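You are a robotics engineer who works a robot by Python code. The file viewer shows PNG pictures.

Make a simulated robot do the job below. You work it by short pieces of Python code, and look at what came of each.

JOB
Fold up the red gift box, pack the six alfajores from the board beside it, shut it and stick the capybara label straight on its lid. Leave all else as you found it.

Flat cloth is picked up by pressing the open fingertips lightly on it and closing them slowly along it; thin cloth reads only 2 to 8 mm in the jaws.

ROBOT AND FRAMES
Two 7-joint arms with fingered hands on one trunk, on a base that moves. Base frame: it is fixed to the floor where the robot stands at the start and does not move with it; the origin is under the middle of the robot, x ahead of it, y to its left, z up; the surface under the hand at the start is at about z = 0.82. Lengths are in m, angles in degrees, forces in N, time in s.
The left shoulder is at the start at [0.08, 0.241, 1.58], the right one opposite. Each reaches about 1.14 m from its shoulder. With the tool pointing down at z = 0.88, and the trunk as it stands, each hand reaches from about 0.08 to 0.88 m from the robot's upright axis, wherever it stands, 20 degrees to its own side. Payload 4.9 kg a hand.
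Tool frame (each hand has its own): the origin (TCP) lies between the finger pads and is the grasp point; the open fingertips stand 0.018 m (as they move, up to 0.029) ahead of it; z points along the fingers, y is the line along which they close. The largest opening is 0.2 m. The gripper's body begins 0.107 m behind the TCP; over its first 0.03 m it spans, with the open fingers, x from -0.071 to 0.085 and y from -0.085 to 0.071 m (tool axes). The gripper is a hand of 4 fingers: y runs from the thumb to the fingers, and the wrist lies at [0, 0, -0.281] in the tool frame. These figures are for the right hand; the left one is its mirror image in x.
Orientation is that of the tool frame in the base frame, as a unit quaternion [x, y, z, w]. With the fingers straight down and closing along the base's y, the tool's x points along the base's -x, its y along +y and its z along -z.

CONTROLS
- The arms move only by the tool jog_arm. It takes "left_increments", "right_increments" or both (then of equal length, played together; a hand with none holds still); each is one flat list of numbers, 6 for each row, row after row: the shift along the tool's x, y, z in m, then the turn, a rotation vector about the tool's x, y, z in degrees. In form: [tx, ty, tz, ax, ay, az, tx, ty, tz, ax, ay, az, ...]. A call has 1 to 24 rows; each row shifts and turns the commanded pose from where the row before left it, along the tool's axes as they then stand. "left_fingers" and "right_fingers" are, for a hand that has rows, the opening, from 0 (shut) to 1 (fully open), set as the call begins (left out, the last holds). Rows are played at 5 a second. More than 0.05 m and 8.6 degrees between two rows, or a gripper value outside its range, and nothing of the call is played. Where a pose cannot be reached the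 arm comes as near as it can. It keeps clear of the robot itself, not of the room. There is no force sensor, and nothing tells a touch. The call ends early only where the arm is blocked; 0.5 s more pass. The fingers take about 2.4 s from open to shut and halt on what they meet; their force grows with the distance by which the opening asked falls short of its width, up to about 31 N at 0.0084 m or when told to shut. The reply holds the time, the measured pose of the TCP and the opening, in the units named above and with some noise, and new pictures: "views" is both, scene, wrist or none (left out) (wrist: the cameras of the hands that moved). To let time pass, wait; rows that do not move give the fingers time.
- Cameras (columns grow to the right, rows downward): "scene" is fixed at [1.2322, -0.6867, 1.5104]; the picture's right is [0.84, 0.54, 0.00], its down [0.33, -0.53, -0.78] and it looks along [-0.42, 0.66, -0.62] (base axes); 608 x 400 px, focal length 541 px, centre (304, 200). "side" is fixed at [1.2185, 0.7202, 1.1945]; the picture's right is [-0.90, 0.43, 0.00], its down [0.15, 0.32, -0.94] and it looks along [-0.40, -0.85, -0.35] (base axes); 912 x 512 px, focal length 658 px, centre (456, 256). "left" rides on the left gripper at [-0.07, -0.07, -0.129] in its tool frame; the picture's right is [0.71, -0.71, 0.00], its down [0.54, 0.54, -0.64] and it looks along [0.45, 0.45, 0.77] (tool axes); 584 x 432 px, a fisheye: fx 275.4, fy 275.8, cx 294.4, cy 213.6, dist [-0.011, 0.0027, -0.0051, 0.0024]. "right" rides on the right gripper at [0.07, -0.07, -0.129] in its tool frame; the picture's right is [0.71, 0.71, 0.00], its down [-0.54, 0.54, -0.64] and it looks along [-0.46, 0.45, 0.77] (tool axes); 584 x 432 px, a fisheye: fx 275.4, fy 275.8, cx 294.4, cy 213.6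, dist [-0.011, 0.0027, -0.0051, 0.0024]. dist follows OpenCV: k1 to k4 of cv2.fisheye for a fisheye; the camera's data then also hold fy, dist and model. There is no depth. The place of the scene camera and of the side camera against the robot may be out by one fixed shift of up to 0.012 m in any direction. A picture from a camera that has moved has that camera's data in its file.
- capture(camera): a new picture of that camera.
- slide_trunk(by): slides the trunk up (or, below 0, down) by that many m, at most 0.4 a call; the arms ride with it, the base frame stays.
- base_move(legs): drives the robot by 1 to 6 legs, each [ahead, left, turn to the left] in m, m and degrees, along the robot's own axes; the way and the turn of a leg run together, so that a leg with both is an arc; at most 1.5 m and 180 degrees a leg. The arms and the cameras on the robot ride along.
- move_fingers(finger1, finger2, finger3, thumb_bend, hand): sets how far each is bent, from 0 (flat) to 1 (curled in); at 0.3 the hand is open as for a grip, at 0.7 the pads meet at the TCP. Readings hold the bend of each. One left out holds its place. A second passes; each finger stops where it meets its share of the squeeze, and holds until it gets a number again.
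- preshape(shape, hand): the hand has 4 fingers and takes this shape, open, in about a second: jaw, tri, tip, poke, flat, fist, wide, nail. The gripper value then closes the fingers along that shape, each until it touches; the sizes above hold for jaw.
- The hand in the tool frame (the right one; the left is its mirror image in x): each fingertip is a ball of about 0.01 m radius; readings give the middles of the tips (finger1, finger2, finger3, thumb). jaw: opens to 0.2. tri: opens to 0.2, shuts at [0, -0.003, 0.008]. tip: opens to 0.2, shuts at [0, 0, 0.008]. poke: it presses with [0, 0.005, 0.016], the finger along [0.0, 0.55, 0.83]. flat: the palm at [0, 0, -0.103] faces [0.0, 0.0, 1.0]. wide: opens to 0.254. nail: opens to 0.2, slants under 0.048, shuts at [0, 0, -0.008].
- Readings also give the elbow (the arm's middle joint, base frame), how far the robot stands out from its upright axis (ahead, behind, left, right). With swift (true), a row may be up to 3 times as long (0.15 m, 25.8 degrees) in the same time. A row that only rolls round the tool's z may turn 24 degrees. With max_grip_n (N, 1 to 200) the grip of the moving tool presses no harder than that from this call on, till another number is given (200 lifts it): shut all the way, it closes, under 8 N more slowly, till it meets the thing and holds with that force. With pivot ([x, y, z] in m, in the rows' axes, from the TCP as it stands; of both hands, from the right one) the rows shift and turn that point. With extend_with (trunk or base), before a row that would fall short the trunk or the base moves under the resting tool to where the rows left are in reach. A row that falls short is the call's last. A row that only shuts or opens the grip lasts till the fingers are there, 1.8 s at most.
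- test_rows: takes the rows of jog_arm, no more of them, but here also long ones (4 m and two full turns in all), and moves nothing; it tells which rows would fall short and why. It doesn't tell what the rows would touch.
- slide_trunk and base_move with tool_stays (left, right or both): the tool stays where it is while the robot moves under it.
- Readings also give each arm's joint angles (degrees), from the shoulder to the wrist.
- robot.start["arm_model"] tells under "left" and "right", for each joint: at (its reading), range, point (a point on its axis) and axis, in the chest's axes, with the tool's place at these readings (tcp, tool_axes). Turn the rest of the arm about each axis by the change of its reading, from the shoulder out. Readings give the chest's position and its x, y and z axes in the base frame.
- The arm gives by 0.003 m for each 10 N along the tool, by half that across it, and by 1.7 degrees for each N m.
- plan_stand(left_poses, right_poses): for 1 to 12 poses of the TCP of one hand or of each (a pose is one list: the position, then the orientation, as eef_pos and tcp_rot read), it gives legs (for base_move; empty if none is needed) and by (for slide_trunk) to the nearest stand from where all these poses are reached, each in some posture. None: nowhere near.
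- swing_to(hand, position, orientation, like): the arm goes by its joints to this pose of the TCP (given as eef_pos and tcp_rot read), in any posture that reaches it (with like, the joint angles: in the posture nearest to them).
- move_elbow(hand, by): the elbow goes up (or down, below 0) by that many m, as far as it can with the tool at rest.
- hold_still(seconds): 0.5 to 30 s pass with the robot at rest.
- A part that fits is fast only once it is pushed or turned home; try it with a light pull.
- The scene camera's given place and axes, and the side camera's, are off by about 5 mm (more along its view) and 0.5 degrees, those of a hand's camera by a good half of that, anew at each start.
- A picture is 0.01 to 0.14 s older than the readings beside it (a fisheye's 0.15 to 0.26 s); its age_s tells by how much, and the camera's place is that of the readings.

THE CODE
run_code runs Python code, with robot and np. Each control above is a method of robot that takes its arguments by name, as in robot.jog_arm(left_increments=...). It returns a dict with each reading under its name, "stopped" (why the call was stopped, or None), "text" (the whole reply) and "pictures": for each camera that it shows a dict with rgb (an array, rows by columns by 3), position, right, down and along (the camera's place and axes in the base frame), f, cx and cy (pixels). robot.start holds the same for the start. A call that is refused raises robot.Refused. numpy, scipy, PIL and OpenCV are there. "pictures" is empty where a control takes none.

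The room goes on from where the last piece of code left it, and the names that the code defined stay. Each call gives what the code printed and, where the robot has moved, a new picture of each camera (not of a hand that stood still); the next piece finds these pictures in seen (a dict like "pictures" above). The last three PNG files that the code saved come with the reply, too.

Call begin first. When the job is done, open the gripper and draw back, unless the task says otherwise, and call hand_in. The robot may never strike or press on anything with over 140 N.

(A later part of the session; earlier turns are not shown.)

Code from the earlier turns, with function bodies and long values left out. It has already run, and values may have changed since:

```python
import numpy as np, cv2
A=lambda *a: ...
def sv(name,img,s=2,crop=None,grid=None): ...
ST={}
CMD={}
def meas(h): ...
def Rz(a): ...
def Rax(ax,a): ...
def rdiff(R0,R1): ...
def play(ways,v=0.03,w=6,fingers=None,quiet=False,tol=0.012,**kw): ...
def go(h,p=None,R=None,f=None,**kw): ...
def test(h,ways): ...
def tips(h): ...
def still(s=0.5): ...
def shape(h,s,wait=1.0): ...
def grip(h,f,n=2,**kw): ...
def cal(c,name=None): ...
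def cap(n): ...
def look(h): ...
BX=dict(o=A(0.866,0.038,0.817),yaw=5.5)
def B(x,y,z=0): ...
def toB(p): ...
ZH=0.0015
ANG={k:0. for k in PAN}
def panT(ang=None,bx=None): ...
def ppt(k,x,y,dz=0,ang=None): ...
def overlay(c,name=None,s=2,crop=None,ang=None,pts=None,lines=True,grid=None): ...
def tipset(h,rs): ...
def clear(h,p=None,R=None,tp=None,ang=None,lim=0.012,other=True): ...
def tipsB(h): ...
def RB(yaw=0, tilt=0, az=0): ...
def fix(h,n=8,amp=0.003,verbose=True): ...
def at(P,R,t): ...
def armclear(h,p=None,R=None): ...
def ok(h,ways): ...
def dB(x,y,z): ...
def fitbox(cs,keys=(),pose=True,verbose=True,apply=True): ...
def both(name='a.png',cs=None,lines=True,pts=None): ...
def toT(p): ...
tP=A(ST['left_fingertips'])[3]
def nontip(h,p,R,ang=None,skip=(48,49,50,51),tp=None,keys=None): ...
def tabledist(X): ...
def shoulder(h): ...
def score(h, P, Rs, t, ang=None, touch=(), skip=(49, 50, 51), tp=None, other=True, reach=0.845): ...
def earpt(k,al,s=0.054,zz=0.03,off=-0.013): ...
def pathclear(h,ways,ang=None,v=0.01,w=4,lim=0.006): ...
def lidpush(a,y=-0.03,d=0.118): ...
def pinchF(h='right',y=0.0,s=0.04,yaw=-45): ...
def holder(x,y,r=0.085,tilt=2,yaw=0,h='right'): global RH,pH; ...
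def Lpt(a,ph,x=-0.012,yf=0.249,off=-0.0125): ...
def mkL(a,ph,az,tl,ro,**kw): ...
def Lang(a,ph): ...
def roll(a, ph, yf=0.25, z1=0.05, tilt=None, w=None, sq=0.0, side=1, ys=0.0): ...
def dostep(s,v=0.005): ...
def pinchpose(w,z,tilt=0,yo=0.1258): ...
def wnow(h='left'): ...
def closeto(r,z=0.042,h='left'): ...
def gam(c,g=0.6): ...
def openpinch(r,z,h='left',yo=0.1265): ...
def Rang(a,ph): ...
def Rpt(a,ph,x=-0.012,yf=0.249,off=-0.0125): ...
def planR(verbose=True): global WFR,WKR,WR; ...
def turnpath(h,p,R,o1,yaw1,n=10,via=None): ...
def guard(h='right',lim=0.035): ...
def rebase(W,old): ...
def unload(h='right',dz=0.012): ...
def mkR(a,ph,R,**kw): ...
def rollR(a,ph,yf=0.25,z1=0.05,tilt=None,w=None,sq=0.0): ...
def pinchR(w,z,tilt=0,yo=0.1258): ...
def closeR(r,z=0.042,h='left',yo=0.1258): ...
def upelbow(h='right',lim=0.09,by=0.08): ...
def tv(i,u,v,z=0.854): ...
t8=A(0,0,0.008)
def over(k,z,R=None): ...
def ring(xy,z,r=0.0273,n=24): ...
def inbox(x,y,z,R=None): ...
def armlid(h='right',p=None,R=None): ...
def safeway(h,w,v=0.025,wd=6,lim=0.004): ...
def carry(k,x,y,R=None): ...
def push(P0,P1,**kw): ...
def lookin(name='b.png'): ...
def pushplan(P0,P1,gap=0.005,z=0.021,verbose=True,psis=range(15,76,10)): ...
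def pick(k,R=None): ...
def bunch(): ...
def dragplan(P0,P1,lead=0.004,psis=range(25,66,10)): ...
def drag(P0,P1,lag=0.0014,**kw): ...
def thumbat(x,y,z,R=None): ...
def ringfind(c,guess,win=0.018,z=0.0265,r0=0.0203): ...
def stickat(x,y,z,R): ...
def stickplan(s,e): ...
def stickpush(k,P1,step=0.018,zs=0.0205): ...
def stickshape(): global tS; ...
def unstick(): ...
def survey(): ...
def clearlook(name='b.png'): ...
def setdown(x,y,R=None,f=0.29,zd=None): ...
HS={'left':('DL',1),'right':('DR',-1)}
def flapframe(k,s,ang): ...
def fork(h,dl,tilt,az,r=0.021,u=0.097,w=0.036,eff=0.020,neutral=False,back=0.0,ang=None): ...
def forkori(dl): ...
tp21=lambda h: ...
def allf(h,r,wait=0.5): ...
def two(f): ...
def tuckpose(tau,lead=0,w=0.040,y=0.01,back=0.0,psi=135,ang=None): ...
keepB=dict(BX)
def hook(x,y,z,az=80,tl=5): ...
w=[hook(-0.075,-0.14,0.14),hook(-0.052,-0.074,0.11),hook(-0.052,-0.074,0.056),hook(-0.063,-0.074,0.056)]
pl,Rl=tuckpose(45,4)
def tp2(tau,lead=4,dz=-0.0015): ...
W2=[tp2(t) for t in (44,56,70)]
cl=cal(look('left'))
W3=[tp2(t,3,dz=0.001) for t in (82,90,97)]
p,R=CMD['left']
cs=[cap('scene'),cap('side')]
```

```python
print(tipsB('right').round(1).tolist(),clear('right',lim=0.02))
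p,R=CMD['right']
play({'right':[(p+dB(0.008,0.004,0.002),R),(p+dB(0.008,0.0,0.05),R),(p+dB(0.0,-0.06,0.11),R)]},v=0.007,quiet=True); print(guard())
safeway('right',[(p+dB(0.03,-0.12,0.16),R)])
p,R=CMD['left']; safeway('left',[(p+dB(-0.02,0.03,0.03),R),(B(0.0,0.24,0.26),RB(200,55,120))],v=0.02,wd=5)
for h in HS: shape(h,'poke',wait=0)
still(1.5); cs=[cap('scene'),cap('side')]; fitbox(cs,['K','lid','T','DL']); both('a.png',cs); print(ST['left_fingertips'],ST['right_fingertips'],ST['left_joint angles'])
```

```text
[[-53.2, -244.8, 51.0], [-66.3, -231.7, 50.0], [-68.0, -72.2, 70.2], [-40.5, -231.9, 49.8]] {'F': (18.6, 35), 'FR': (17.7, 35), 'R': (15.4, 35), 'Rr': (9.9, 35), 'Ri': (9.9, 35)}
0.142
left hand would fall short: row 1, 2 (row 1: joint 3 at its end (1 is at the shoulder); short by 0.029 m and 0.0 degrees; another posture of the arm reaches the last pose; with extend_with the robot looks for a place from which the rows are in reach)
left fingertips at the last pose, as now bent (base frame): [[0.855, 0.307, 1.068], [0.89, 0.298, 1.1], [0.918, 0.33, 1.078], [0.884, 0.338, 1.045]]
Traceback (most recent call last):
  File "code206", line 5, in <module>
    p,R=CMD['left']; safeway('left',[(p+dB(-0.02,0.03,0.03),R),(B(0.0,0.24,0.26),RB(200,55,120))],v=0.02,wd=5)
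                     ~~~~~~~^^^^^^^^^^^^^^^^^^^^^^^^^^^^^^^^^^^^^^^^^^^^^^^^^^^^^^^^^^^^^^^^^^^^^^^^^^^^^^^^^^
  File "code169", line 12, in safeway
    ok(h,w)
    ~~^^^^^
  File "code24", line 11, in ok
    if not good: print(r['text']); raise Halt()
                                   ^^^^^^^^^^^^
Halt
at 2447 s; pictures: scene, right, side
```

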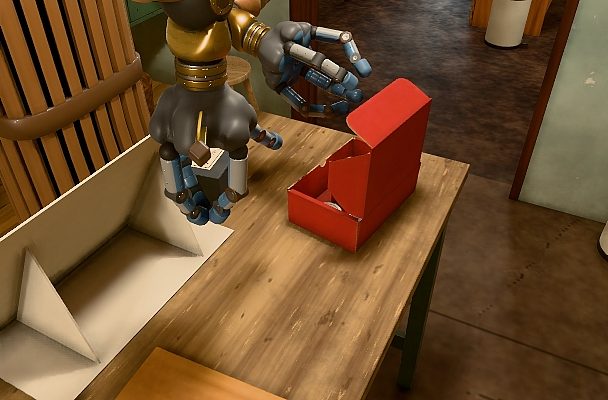

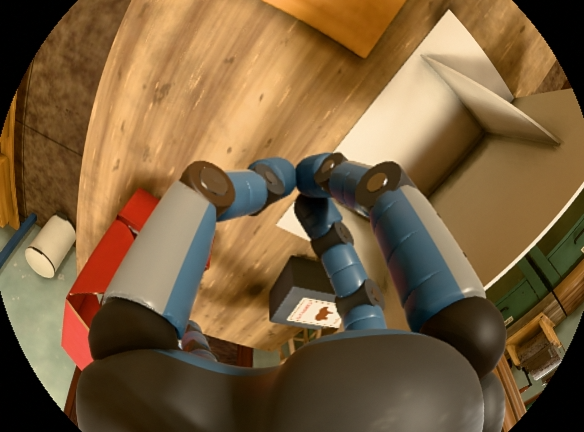

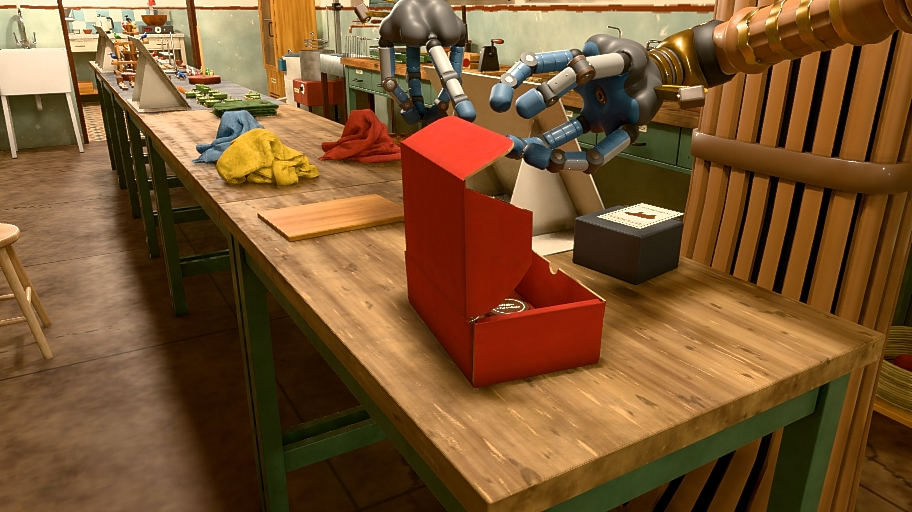

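```python
p,R=CMD['left']; print(ST['left_joint angles'],toB(p))
for w in [[(p+dB(-0.01,0.0,0.02),RB(135,55,175)),(p+dB(-0.01,0.06,0.04),RB(140,35,150)),(B(0.0,0.24,0.26),RB(150,40,110))],
          [(p+dB(-0.01,0.0,0.02),RB(135,55,175)),(p+dB(-0.01,0.06,0.04),RB(150,35,150)),(B(0.0,0.24,0.26),RB(180,45,110))]]:
    print(pathclear('left',w,lim=0.01)); test('left',w)
```

```text
[48.2, 51.5, -145.8, 118.7, -47.5, -93.2, -28.1] [-0.0292  0.001   0.2516]
{}
every row is in reach
left fingertips at the last pose, as now bent (base frame): [[0.859, 0.332, 1.055], [0.865, 0.296, 1.085], [0.912, 0.306, 1.088], [0.906, 0.342, 1.057]]
{}
every row is in reach
left fingertips at the last pose, as now bent (base frame): [[0.852, 0.318, 1.064], [0.88, 0.294, 1.094], [0.918, 0.32, 1.08], [0.89, 0.344, 1.049]]
at 2447 s; pictures: scene, side
```

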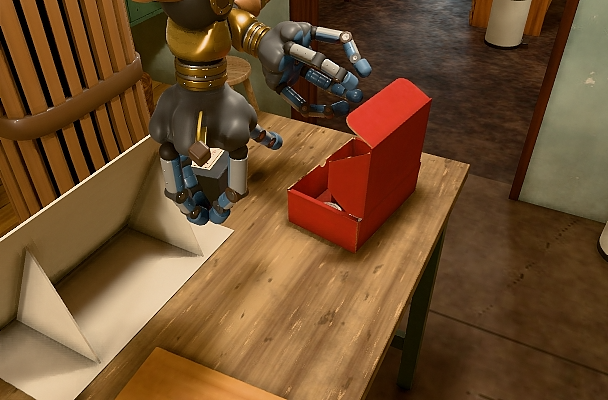

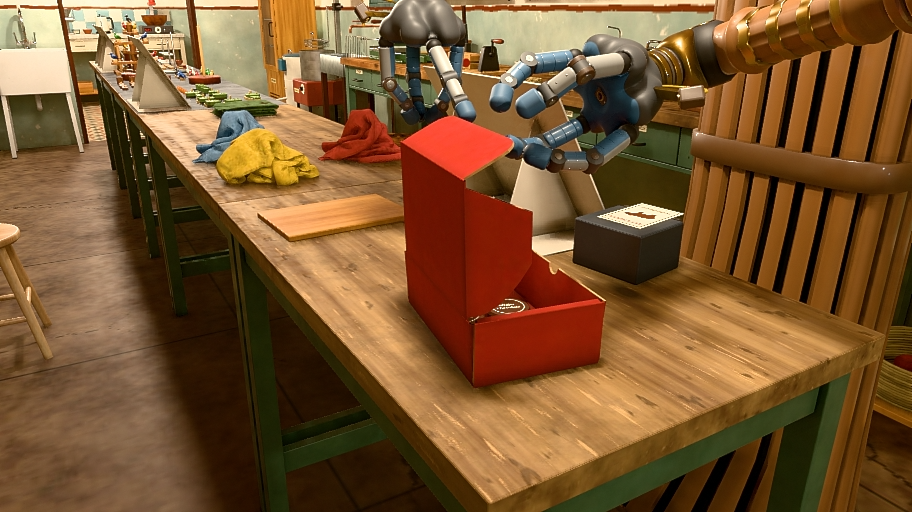

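```python
safeway('left',w,v=0.02,wd=5)
for h in HS: shape(h,'poke',wait=0)
still(1.5); cs=[cap('scene'),cap('side')]; fitbox(cs,['K','lid','T','DL']); print(ST['left_fingertips'],ST['right_fingertips'],ST['left_joint angles'],ST['right_joint angles'])
def lidang(th): return 180-ANG['K']-th
def flappt(h,dl,th,u=0.107,w=0.032,off=0.011):
    k,s=HS[h]; an={'DL':dl,'DR':dl,'lid':lidang(th)}; return ppt(k,0.147+u,s*(0.104+w),-off,ang=an),an
th0=180-ANG['K']-ANG['lid']; print(th0)
SEQ=[(62,th0),(78,th0-1),(93,th0-3),(93,75),(93,60),(93,45),(93,33)]
res=[]
for az in (60,70,80,90):
  for tl in (45,52,60,68):
    for ro in (0,45,90,135,180,225,270,315):
        R=RB(az+90+ro,tl,az); sc=min(score('left',flappt('left',*a)[0],R[None],tP,flappt('left',*a)[1],('DL',),skip=(50,51),other=False)[0] for a in SEQ)
        res.append((round(sc*1000,1),az,tl,ro))
res.sort(reverse=True); print(res[:30])
```

```text
fit cost 2814->2776 shift mm [ 0.  -0.5] o [0.8671 0.0835 0.817 ] yaw -4.15 {'K': np.float64(87.0), 'lid': np.float64(0.75), 'T': np.float64(63.0), 'DL': np.float64(62.5)}
[[-0.0345, -0.0007, -0.0389], [0.0007, 0.0339, -0.0392], [0.0332, 0.0004, -0.0382], [0.0001, 0.0002, 0.0081]] [[0.0351, -0.0004, -0.0396], [0.0003, 0.0342, -0.0378], [-0.0339, -0.0004, -0.0391], [-0.0003, 0.0003, 0.0086]] [54.9, 98.6, -146.4, 97.3, 8.1, 29.5, 31.0] [51.6, 90.4, -132.5, 123.0, 63.5, -60.1, -88.3]
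92.25
[(np.float64(11.3), 80, 68, 0), (np.float64(11.0), 90, 68, 315), (np.float64(10.9), 90, 60, 315), (np.float64(10.3), 90, 68, 0), (np.float64(9.8), 80, 68, 315), (np.float64(8.9), 90, 68, 270), (np.float64(8.9), 80, 68, 45), (np.float64(7.4), 80, 68, 270), (np.float64(7.4), 80, 60, 45), (np.float64(7.1), 90, 68, 45), (np.float64(7.0), 90, 60, 45), (np.float64(6.9), 90, 68, 225), (np.float64(6.9), 80, 60, 0), (np.float64(6.9), 70, 60, 0), (np.float64(6.7), 90, 60, 0), (np.float64(6.6), 80, 60, 315), (np.float64(6.6), 70, 60, 90), (np.float64(6.3), 80, 68, 90), (np.float64(6.3), 80, 60, 270), (np.float64(6.1), 90, 60, 270), (np.float64(5.9), 90, 52, 315), (np.float64(5.9), 80, 68, 180), (np.float64(5.8), 80, 68, 225), (np.float64(5.6), 80, 60, 90), (np.float64(5.5), 90, 68, 180), (np.float64(5.5), 90, 52, 45), (np.float64(5.4), 90, 60, 225), (np.float64(5.1), 80, 68, 135), (np.float64(4.9), 70, 60, 270), (np.float64(4.2), 90, 68, 90)]
at 2458 s; pictures: scene, right, left, side
```

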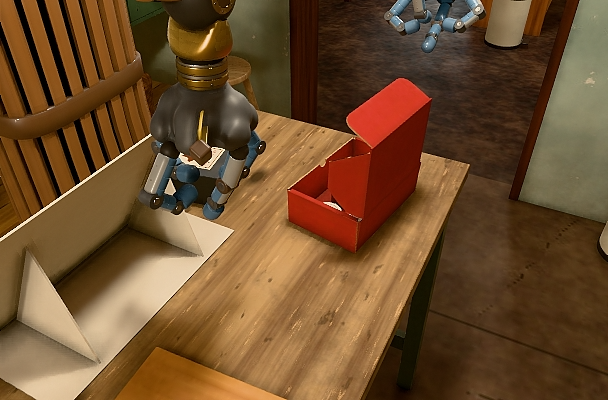

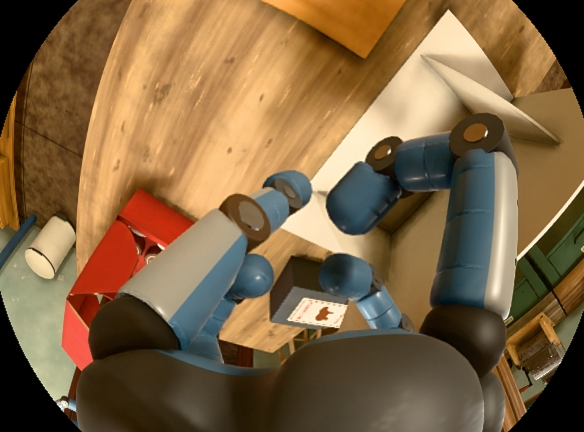

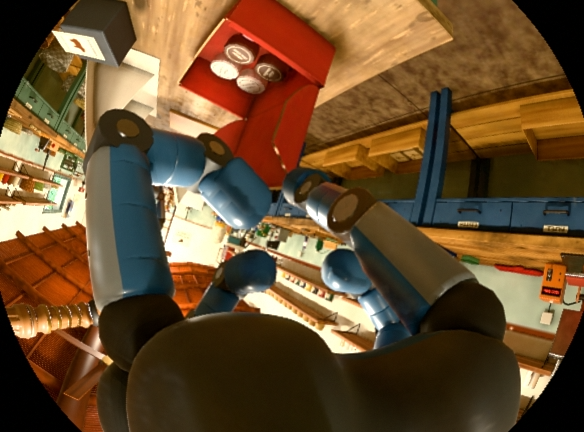

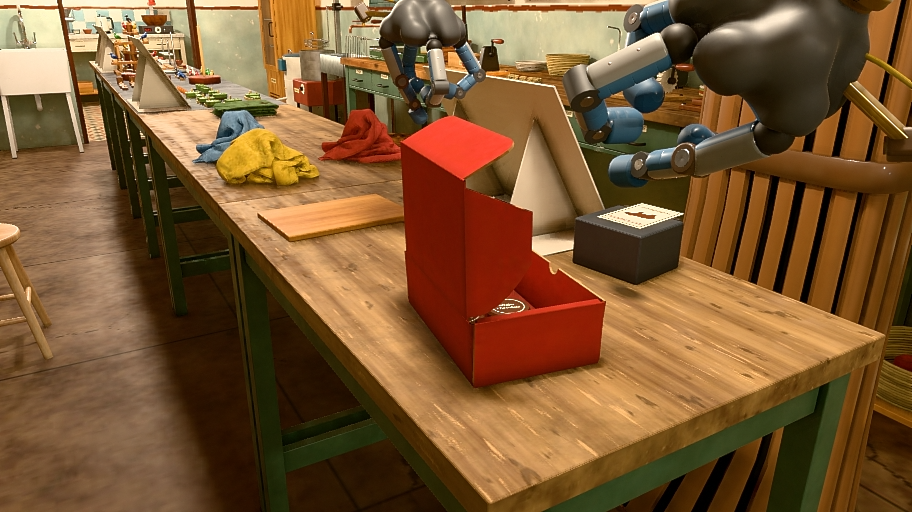

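```python
for h in HS: shape(h,'jaw',wait=0); grip(h,0.015,n=1,max_grip_n=200)
still(2.0); print(ST['left_fingertips'],ST['right_fingertips'])
def bunchR(h,tl=45,az=80,psi=215): return RB(psi,tl,az) if h=='left' else RB(180-psi,tl,-az)
def bunchat(h,P,n,R):
    # put the bunch so that its leading tips lie at P (n = direction of the push)
    T=(tipset(h,[0.0118]*4)-t8)@R.T; a=T@n; lead=T[a>a.max()-0.0045]; c=lead.mean(0); c=c+n*(a.max()-c@n)
    return at(P-c,R,t8),R
def flappose(h,dl,th,off=0.0115,**kw):
    P,an=flappt(h,dl,th,off=off,**kw); k,s=HS[h]; return bunchat(h,P,flapframe(k,s,an)[2],bunchR(h)),an
for h in HS:
    W_=[flappose(h,62,th0,off=0.045)[0]]+[flappose(h,*a)[0] for a in SEQ]; q=A(ST[h+'_joint angles'])
    for a in SEQ:
        (p,R),an=flappose(h,*a); print(h,a,(toB(p)*1000).round(0),clear(h,p,R,ang=an,lim=0.012,other=False),nontip(h,p,R,an,skip=(12,25,38,51,11,24,37,50)),armclear(h,p,R)['card'] if h=='right' else '')
    print(pathclear(h,W_[:1],lim=0.015)); test(h,W_)
```

```text
[[-0.0097, 0.0015, 0.0105], [0.0, 0.0088, 0.0092], [0.0105, 0.0008, 0.0088], [-0.0002, -0.0073, 0.0071]] [[0.0093, 0.0013, 0.0103], [0.0, 0.0107, 0.0078], [-0.0098, 0.0009, 0.0091], [0.0003, -0.007, 0.0079]]
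left (62, np.float64(92.25)) [ 70. 139. 181.] {'DL': (-0.3, 9)} ('DL', (-0.3, 9)) 
left (78, np.float64(91.25)) [ 54. 134. 181.] {'lid': (11.6, 22), 'DL': (-0.7, 12)} ('DL', (2.1, 9)) 
left (93, np.float64(89.25)) [ 46. 127. 180.] {'lid': (8.5, 22), 'DL': (1.1, 25)} ('DL', (2.2, 22)) 
left (93, 75) [ 21. 127. 169.] {'lid': (6.2, 22), 'DL': (1.1, 25)} ('DL', (2.0, 22)) 
left (93, 60) [ -1. 127. 150.] {'lid': (4.8, 22), 'DL': (1.2, 25)} ('DL', (1.8, 22)) 
left (93, 45) [-18. 127. 126.] {'lid': (4.3, 22), 'DL': (1.2, 25)} ('DL', (1.7, 22)) 
left (93, 33) [-27. 127. 105.] {'L': (8.4, 38), 'Lr': (8.4, 38), 'Li': (12.0, 38), 'lid': (4.5, 22), 'DL': (1.2, 25)} ('DL', (1.7, 22)) 
{}
every row is in reach
left fingertips at the last pose, as now bent (base frame): [[0.839, 0.202, 0.92], [0.852, 0.201, 0.92], [0.856, 0.21, 0.91], [0.843, 0.212, 0.913]]
right (62, np.float64(92.25)) [  70. -139.  181.] {'DR': (0.1, 9)} ('DR', (0.1, 9)) 0.161
right (78, np.float64(91.25)) [  54. -134.  181.] {'lid': (10.8, 22), 'DR': (-0.3, 12)} ('DR', (2.5, 9)) 0.156
right (93, np.float64(89.25)) [  46. -127.  180.] {'lid': (7.5, 22), 'DR': (0.8, 25)} ('DR', (2.0, 22)) 0.152
right (93, 75) [  21. -127.  169.] {'lid': (5.0, 22), 'DR': (0.9, 25)} ('DR', (1.8, 22)) 0.132
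right (93, 60) [  -1. -127.  150.] {'lid': (3.5, 22), 'DR': (0.9, 25)} ('DR', (1.6, 22)) 0.106
right (93, 45) [ -18. -127.  126.] {'lid': (3.0, 22), 'DR': (0.9, 25)} ('DR', (1.5, 22)) 0.079
right (93, 33) [ -27. -127.  105.] {'R': (8.2, 38), 'Rr': (8.2, 38), 'Ri': (11.8, 38), 'lid': (3.2, 22), 'DR': (0.9, 25)} ('DR', (1.4, 22)) 0.06
{}
every row is in reach
right fingertips at the last pose, as now bent (base frame): [[0.824, -0.029, 0.919], [0.837, -0.029, 0.92], [0.839, -0.038, 0.91], [0.826, -0.039, 0.912]]
at 2474 s; pictures: scene, side
```

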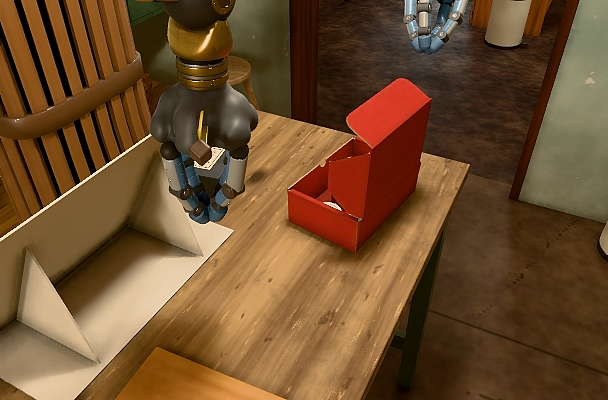

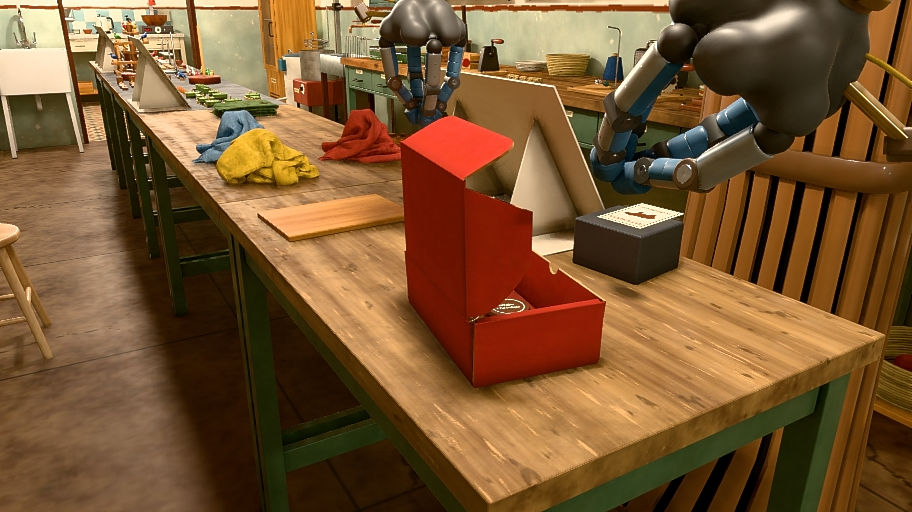

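```python
def bunchR(h,tl=55,az=78,psi=220): return RB(psi,tl,az) if h=='left' else RB(180-psi,tl,-az)
TPB={h:A(ST[h+'_fingertips']) for h in HS}
def bunchat(h,P,n,R):
    T=(TPB[h]-t8)@R.T; a=T@n; lead=T[a>a.max()-0.005]; c=lead.mean(0); c=c+n*(a.max()-c@n)
    return at(P-c,R,t8),R
for h in HS:
    for a in SEQ[::3]:
        (p,R),an=flappose(h,*a); print(h,a,(toB(p)*1000).round(0),clear(h,p,R,ang=an,lim=0.012,other=False),nontip(h,p,R,an,skip=(12,25,38,51,11,24,37,50)),armclear(h,p,R)['card'] if h=='right' else '')
    W_=[flappose(h,62,th0,off=0.045)[0]]+[flappose(h,*a)[0] for a in SEQ]; ok(h,W_); safeway(h,W_[:1],v=0.02,wd=5)
upelbow(lim=0.15)
fix(['left','right'],n=6,amp=0.002)
play({h:[flappose(h,62,th0,off=0.016)[0]] for h in HS},v=0.006,quiet=True)
play({h:[flappose(h,*a)[0] for a in SEQ[:3]] for h in HS},v=0.002); still(0.5); print(guard())
ANG.update(DL=93,DR=93,lid=lidang(SEQ[2][1])); cs=[cap('scene'),cap('side')]; fitbox(cs,['lid'],apply=False); both('a.png',cs)
cl=cal(look('left')); cr=cal(look('right')); sv('b.png',np.hstack([np.array(overlay(gam(c,0.7),None,1.6)) for c in (cl,cr)]),1)
```

```text
left (62, np.float64(92.25)) [ 67. 141. 181.] {'DL': (0.2, 12)} ('DL', (3.1, 9)) 
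left (93, 75) [ 21. 126. 169.] {'lid': (6.9, 22), 'DL': (-0.0, 25)} ('DL', (3.9, 22)) 
left (93, 33) [-28. 126. 105.] {'L': (7.1, 38), 'Lr': (7.1, 38), 'Li': (10.3, 38), 'lid': (6.1, 22), 'DL': (0.1, 25)} ('DL', (3.7, 22)) 
right (62, np.float64(92.25)) [  67. -141.  181.] {'DR': (0.2, 12)} ('DR', (3.1, 9)) 0.122
right (93, 75) [  20. -126.  168.] {'lid': (6.5, 22), 'DR': (0.0, 25)} ('DR', (3.9, 22)) 0.098
right (93, 33) [ -29. -126.  104.] {'R': (6.4, 38), 'Rr': (6.4, 38), 'Ri': (9.5, 38), 'lid': (5.5, 22), 'DR': (-0.0, 25)} ('DR', (3.7, 22)) 0.03
elbow 0.142 -> 0.189 None
fix left [-0.3  1.4 -0.1] [0.1  0.2  0.03] sd [0.8 0.4 0.5] [0.15 0.12 0.11]
fix right [1.7 3.4 2.5] [ 0.02  0.07 -0.02] sd [0.9 0.5 1.1] [0.15 0.17 0.11]
left t 2499.7 p [0.9212 0.2067 0.9966] err mm [-0.7  0.9 -0.8] rot 0.4 gap 0.0001 q [41.2, 73.4, -128.9, 62.7, -23.6, 64.2, 107.6]
right t 2499.7 p [ 0.903  -0.0462  0.9976] err mm [ 0.2 -0.9  1. ] rot 0.2 gap 0.0004 q [54.5, 65.7, -123.2, 89.8, 132.3, -35.1, -42.1]
0.153
fit cost 4479->1084 shift mm [-10.   3.] o [0.8571 0.0865 0.817 ] yaw -4.75 {'lid': np.float64(5.75)}
at 2501 s; pictures: scene, right, left, side, a.png, b.png
```

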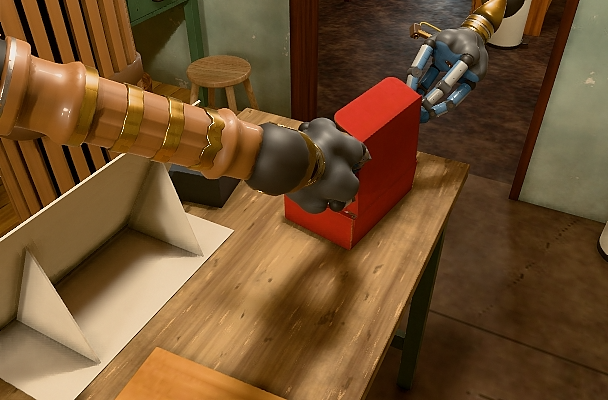

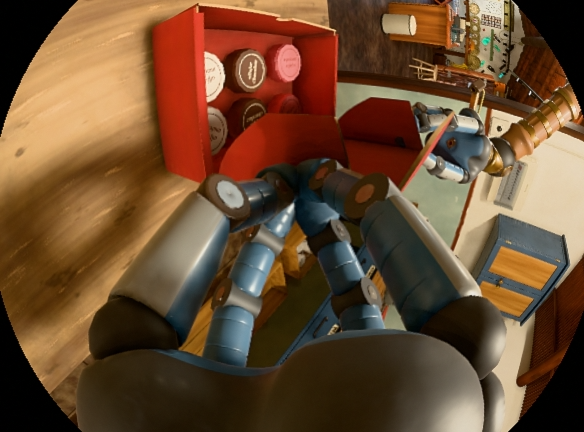

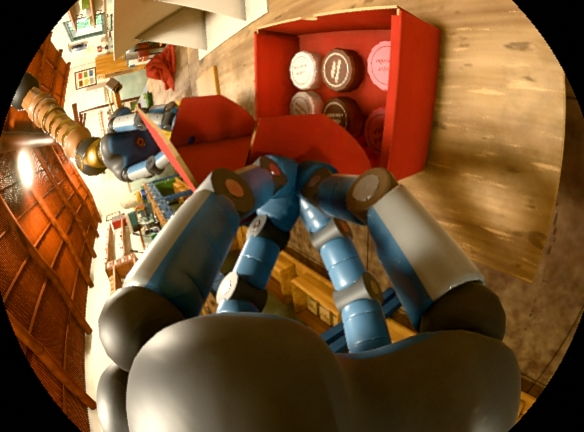

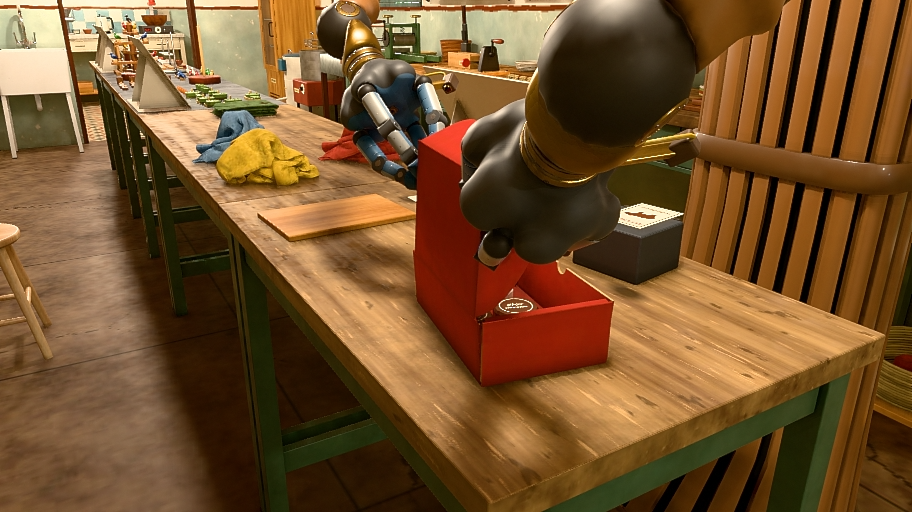

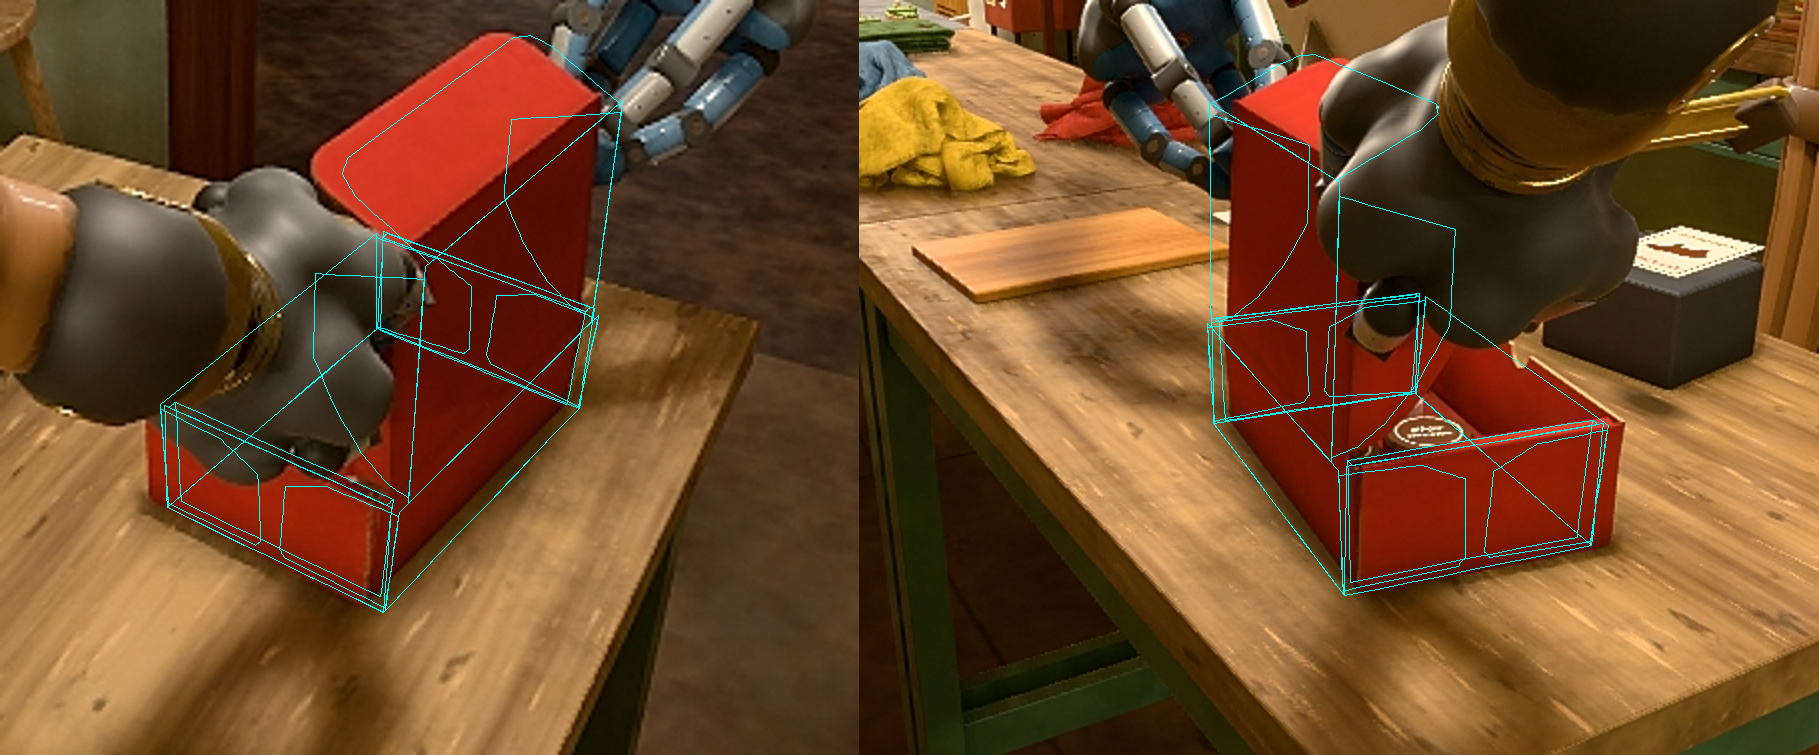

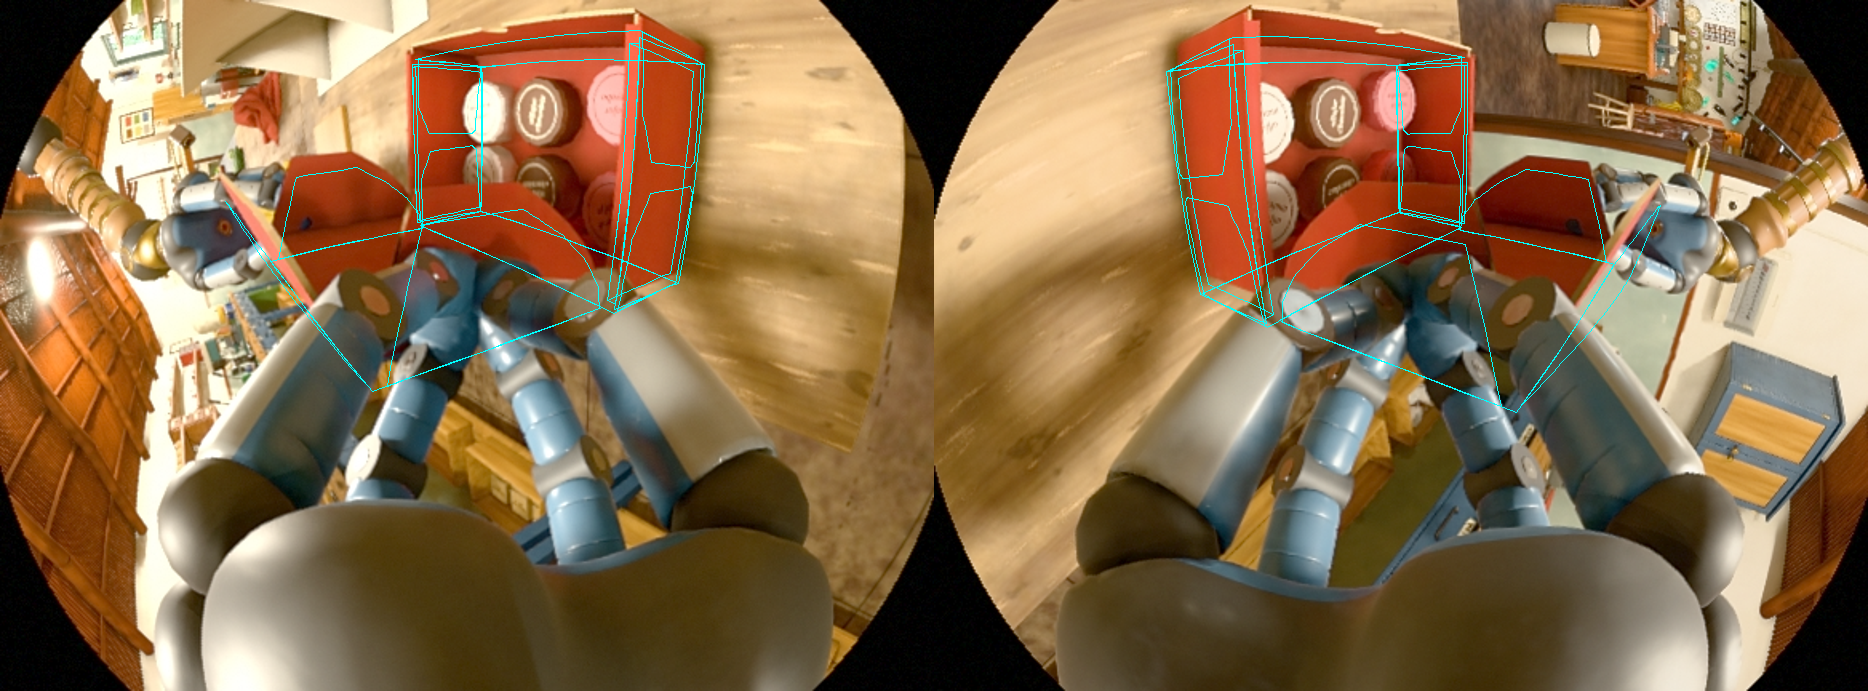

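```python
fitbox(cs,['lid']); print(tipsB('left').round(1).tolist(),tipsB('right').round(1).tolist())
for h in HS:
    k,s=HS[h]; Rk,tk=panT()[k]; print(h,[((Rk.T@(t-tk)-A(0.147,s*0.104,ZH))*A(1000,1000*s,1000)).round(1).tolist() for t in tips(h)])
out=[]
for c,cr_ in ((cl,(130,0,460,220)),(cr,(130,0,460,220))):
    out.append(np.array(overlay(gam(c,0.6),None,2.8,cr_)))
sv('b.png',np.hstack(out),1)
out=[np.array(overlay(gam(c,0.6),None,2.8,(130,0,460,220),lines=False)) for c in (cl,cr)]; sv('c.png',np.hstack(out),1)
```

```text
fit cost 4476->1084 shift mm [-10.   3.] o [0.8571 0.0865 0.817 ] yaw -4.75 {'lid': np.float64(5.75)}
[[46.6, 112.6, 180.6], [59.7, 112.9, 178.1], [60.4, 120.8, 168.1], [47.6, 122.8, 172.0]] [[49.3, -116.7, 181.3], [61.6, -117.6, 181.4], [62.7, -123.7, 169.5], [50.4, -125.7, 172.7]]
left [[108.1, 26.0, -10.0], [105.0, 13.1, -9.6], [95.0, 12.5, -17.5], [99.5, 25.0, -20.2]]
right [[108.7, 23.1, -13.9], [108.2, 10.8, -14.2], [96.3, 10.0, -20.3], [100.0, 22.0, -22.9]]
at 2501 s; pictures: b.png, c.png
```

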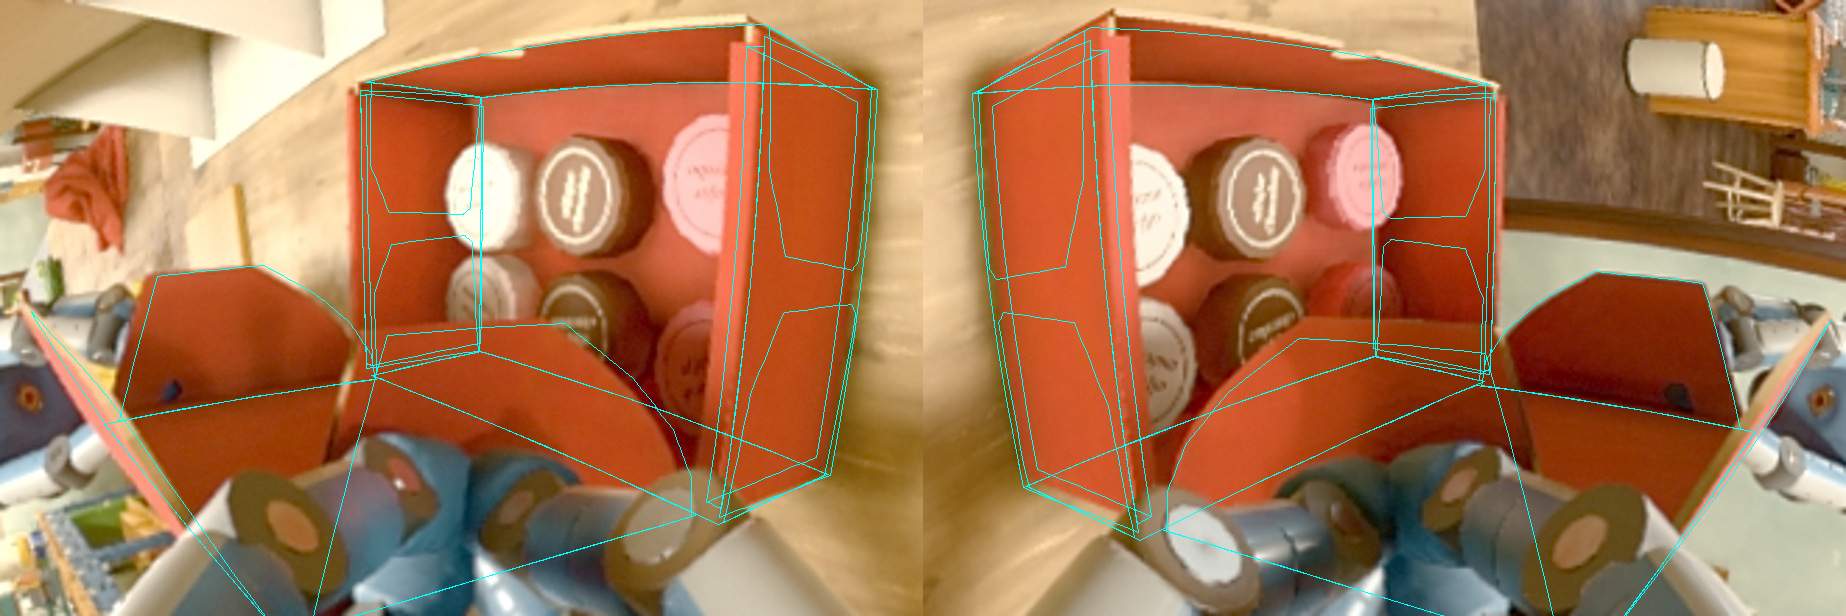

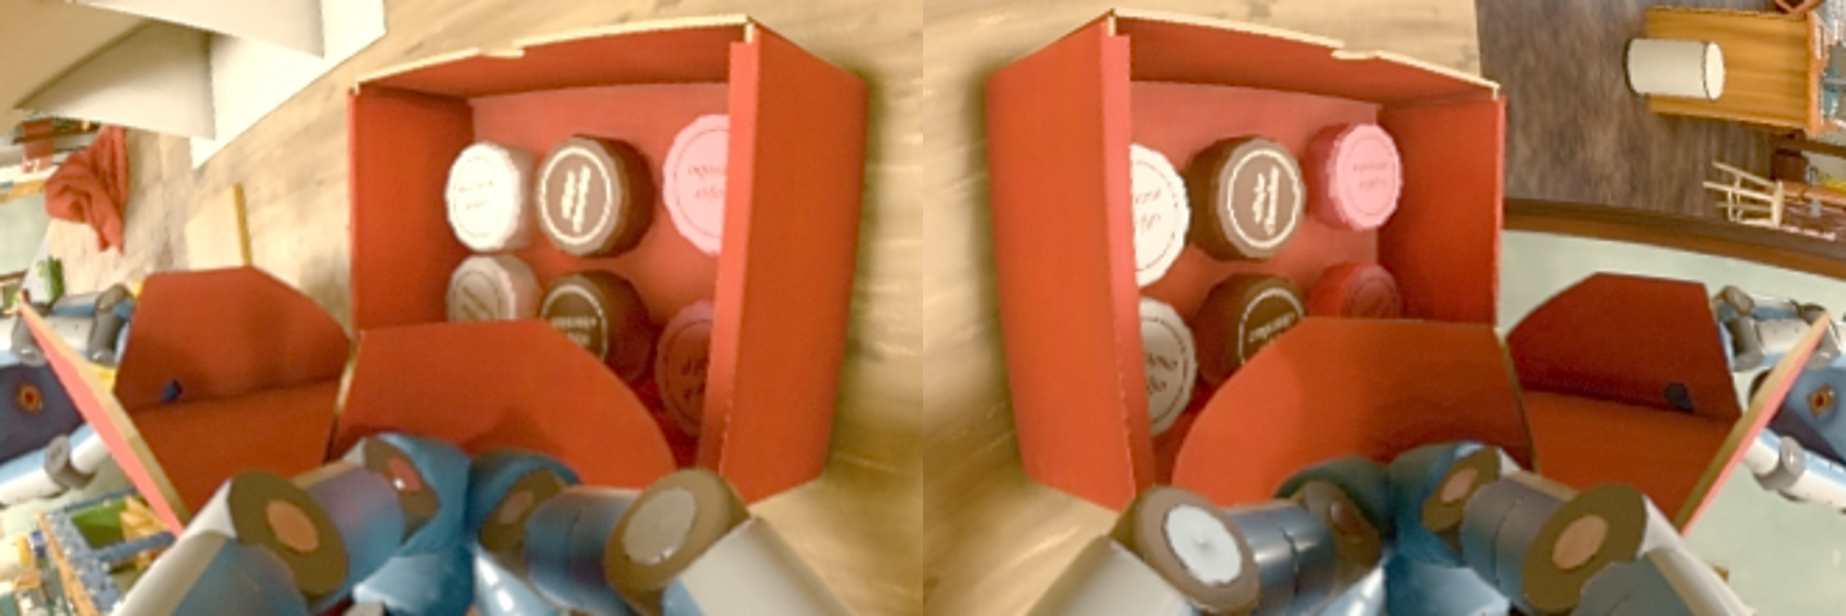

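```python
C0={h:CMD[h] for h in HS}; th1=180-ANG['K']-ANG['lid']; BXq=dict(BX); Hq=ppt('lid',0.147,0); print(th1,toB(Hq))
T0={h:CMD[h][0]+CMD[h][1]@TPB[h][0] for h in HS}
def lowered(h,th,sq=0.0006):
    Q=Rax(Rz(BXq['yaw'])@A(0,-1,0),th1-th); s=HS[h][1]
    return C0[h][0]+(Hq+Q@(T0[h]-Hq))-T0[h]-s*sq*(Rz(BXq['yaw'])@A(0,1,0)),C0[h][1]
print(toB(lowered('left',33)[0]),armclear('right',*lowered('right',33)))
play({h:[lowered(h,t) for t in (84,76,67,58)] for h in HS},v=0.003); still(0.5); print(guard())
ANG['lid']=lidang(58); cs=[cap('scene'),cap('side')]; fitbox(cs,['lid']); both('a.png',cs)
cl=cal(look('left')); cr=cal(look('right'))
sv('b.png',np.hstack([np.array(overlay(gam(c,0.6),None,2.8,(130,0,460,260),lines=False)) for c in (cl,cr)]),1)
for h in HS:
    k,s=HS[h]; Rk,tk=panT()[k]; print(h,[((Rk.T@(t-tk)-A(0.147,s*0.104,ZH))*A(1000,1000*s,1000)).round(1).tolist() for t in tips(h)[:2]])
```

```text
87.25 [0.0783 0.     0.0739]
[-0.0197  0.1237  0.1106] {'q': [58.0, 59.0, -130.0, 90.0, 129.0, -31.0, -46.0], 'e': np.float64(0.0), 'card': 0.07, 'elbow': [0.67, -0.54, 1.34]}
left t 2505.8 p [0.8738 0.2086 0.9685] err mm [ 0.3 -0.7 -0. ] rot 0.2 gap 0.0001 q [45.3, 72.0, -131.8, 68.2, -25.4, 59.9, 106.1]
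right t 2505.8 p [ 0.8545 -0.0409  0.9693] err mm [-0.2 -0.2  0.6] rot 0.2 gap 0.0004 q [56.7, 63.8, -127.9, 92.9, 130.5, -30.7, -43.1]
0.111
fit cost 4125->1758 shift mm [-1.  0.] o [0.8561 0.0865 0.817 ] yaw -5.05 {'lid': np.float64(7.0)}
left [[83.9, 72.4, -10.8], [80.5, 59.5, -10.5]]
right [[84.2, 69.7, -15.1], [83.5, 57.5, -15.3]]
at 2507 s; pictures: scene, right, left, side, a.png, b.png
```

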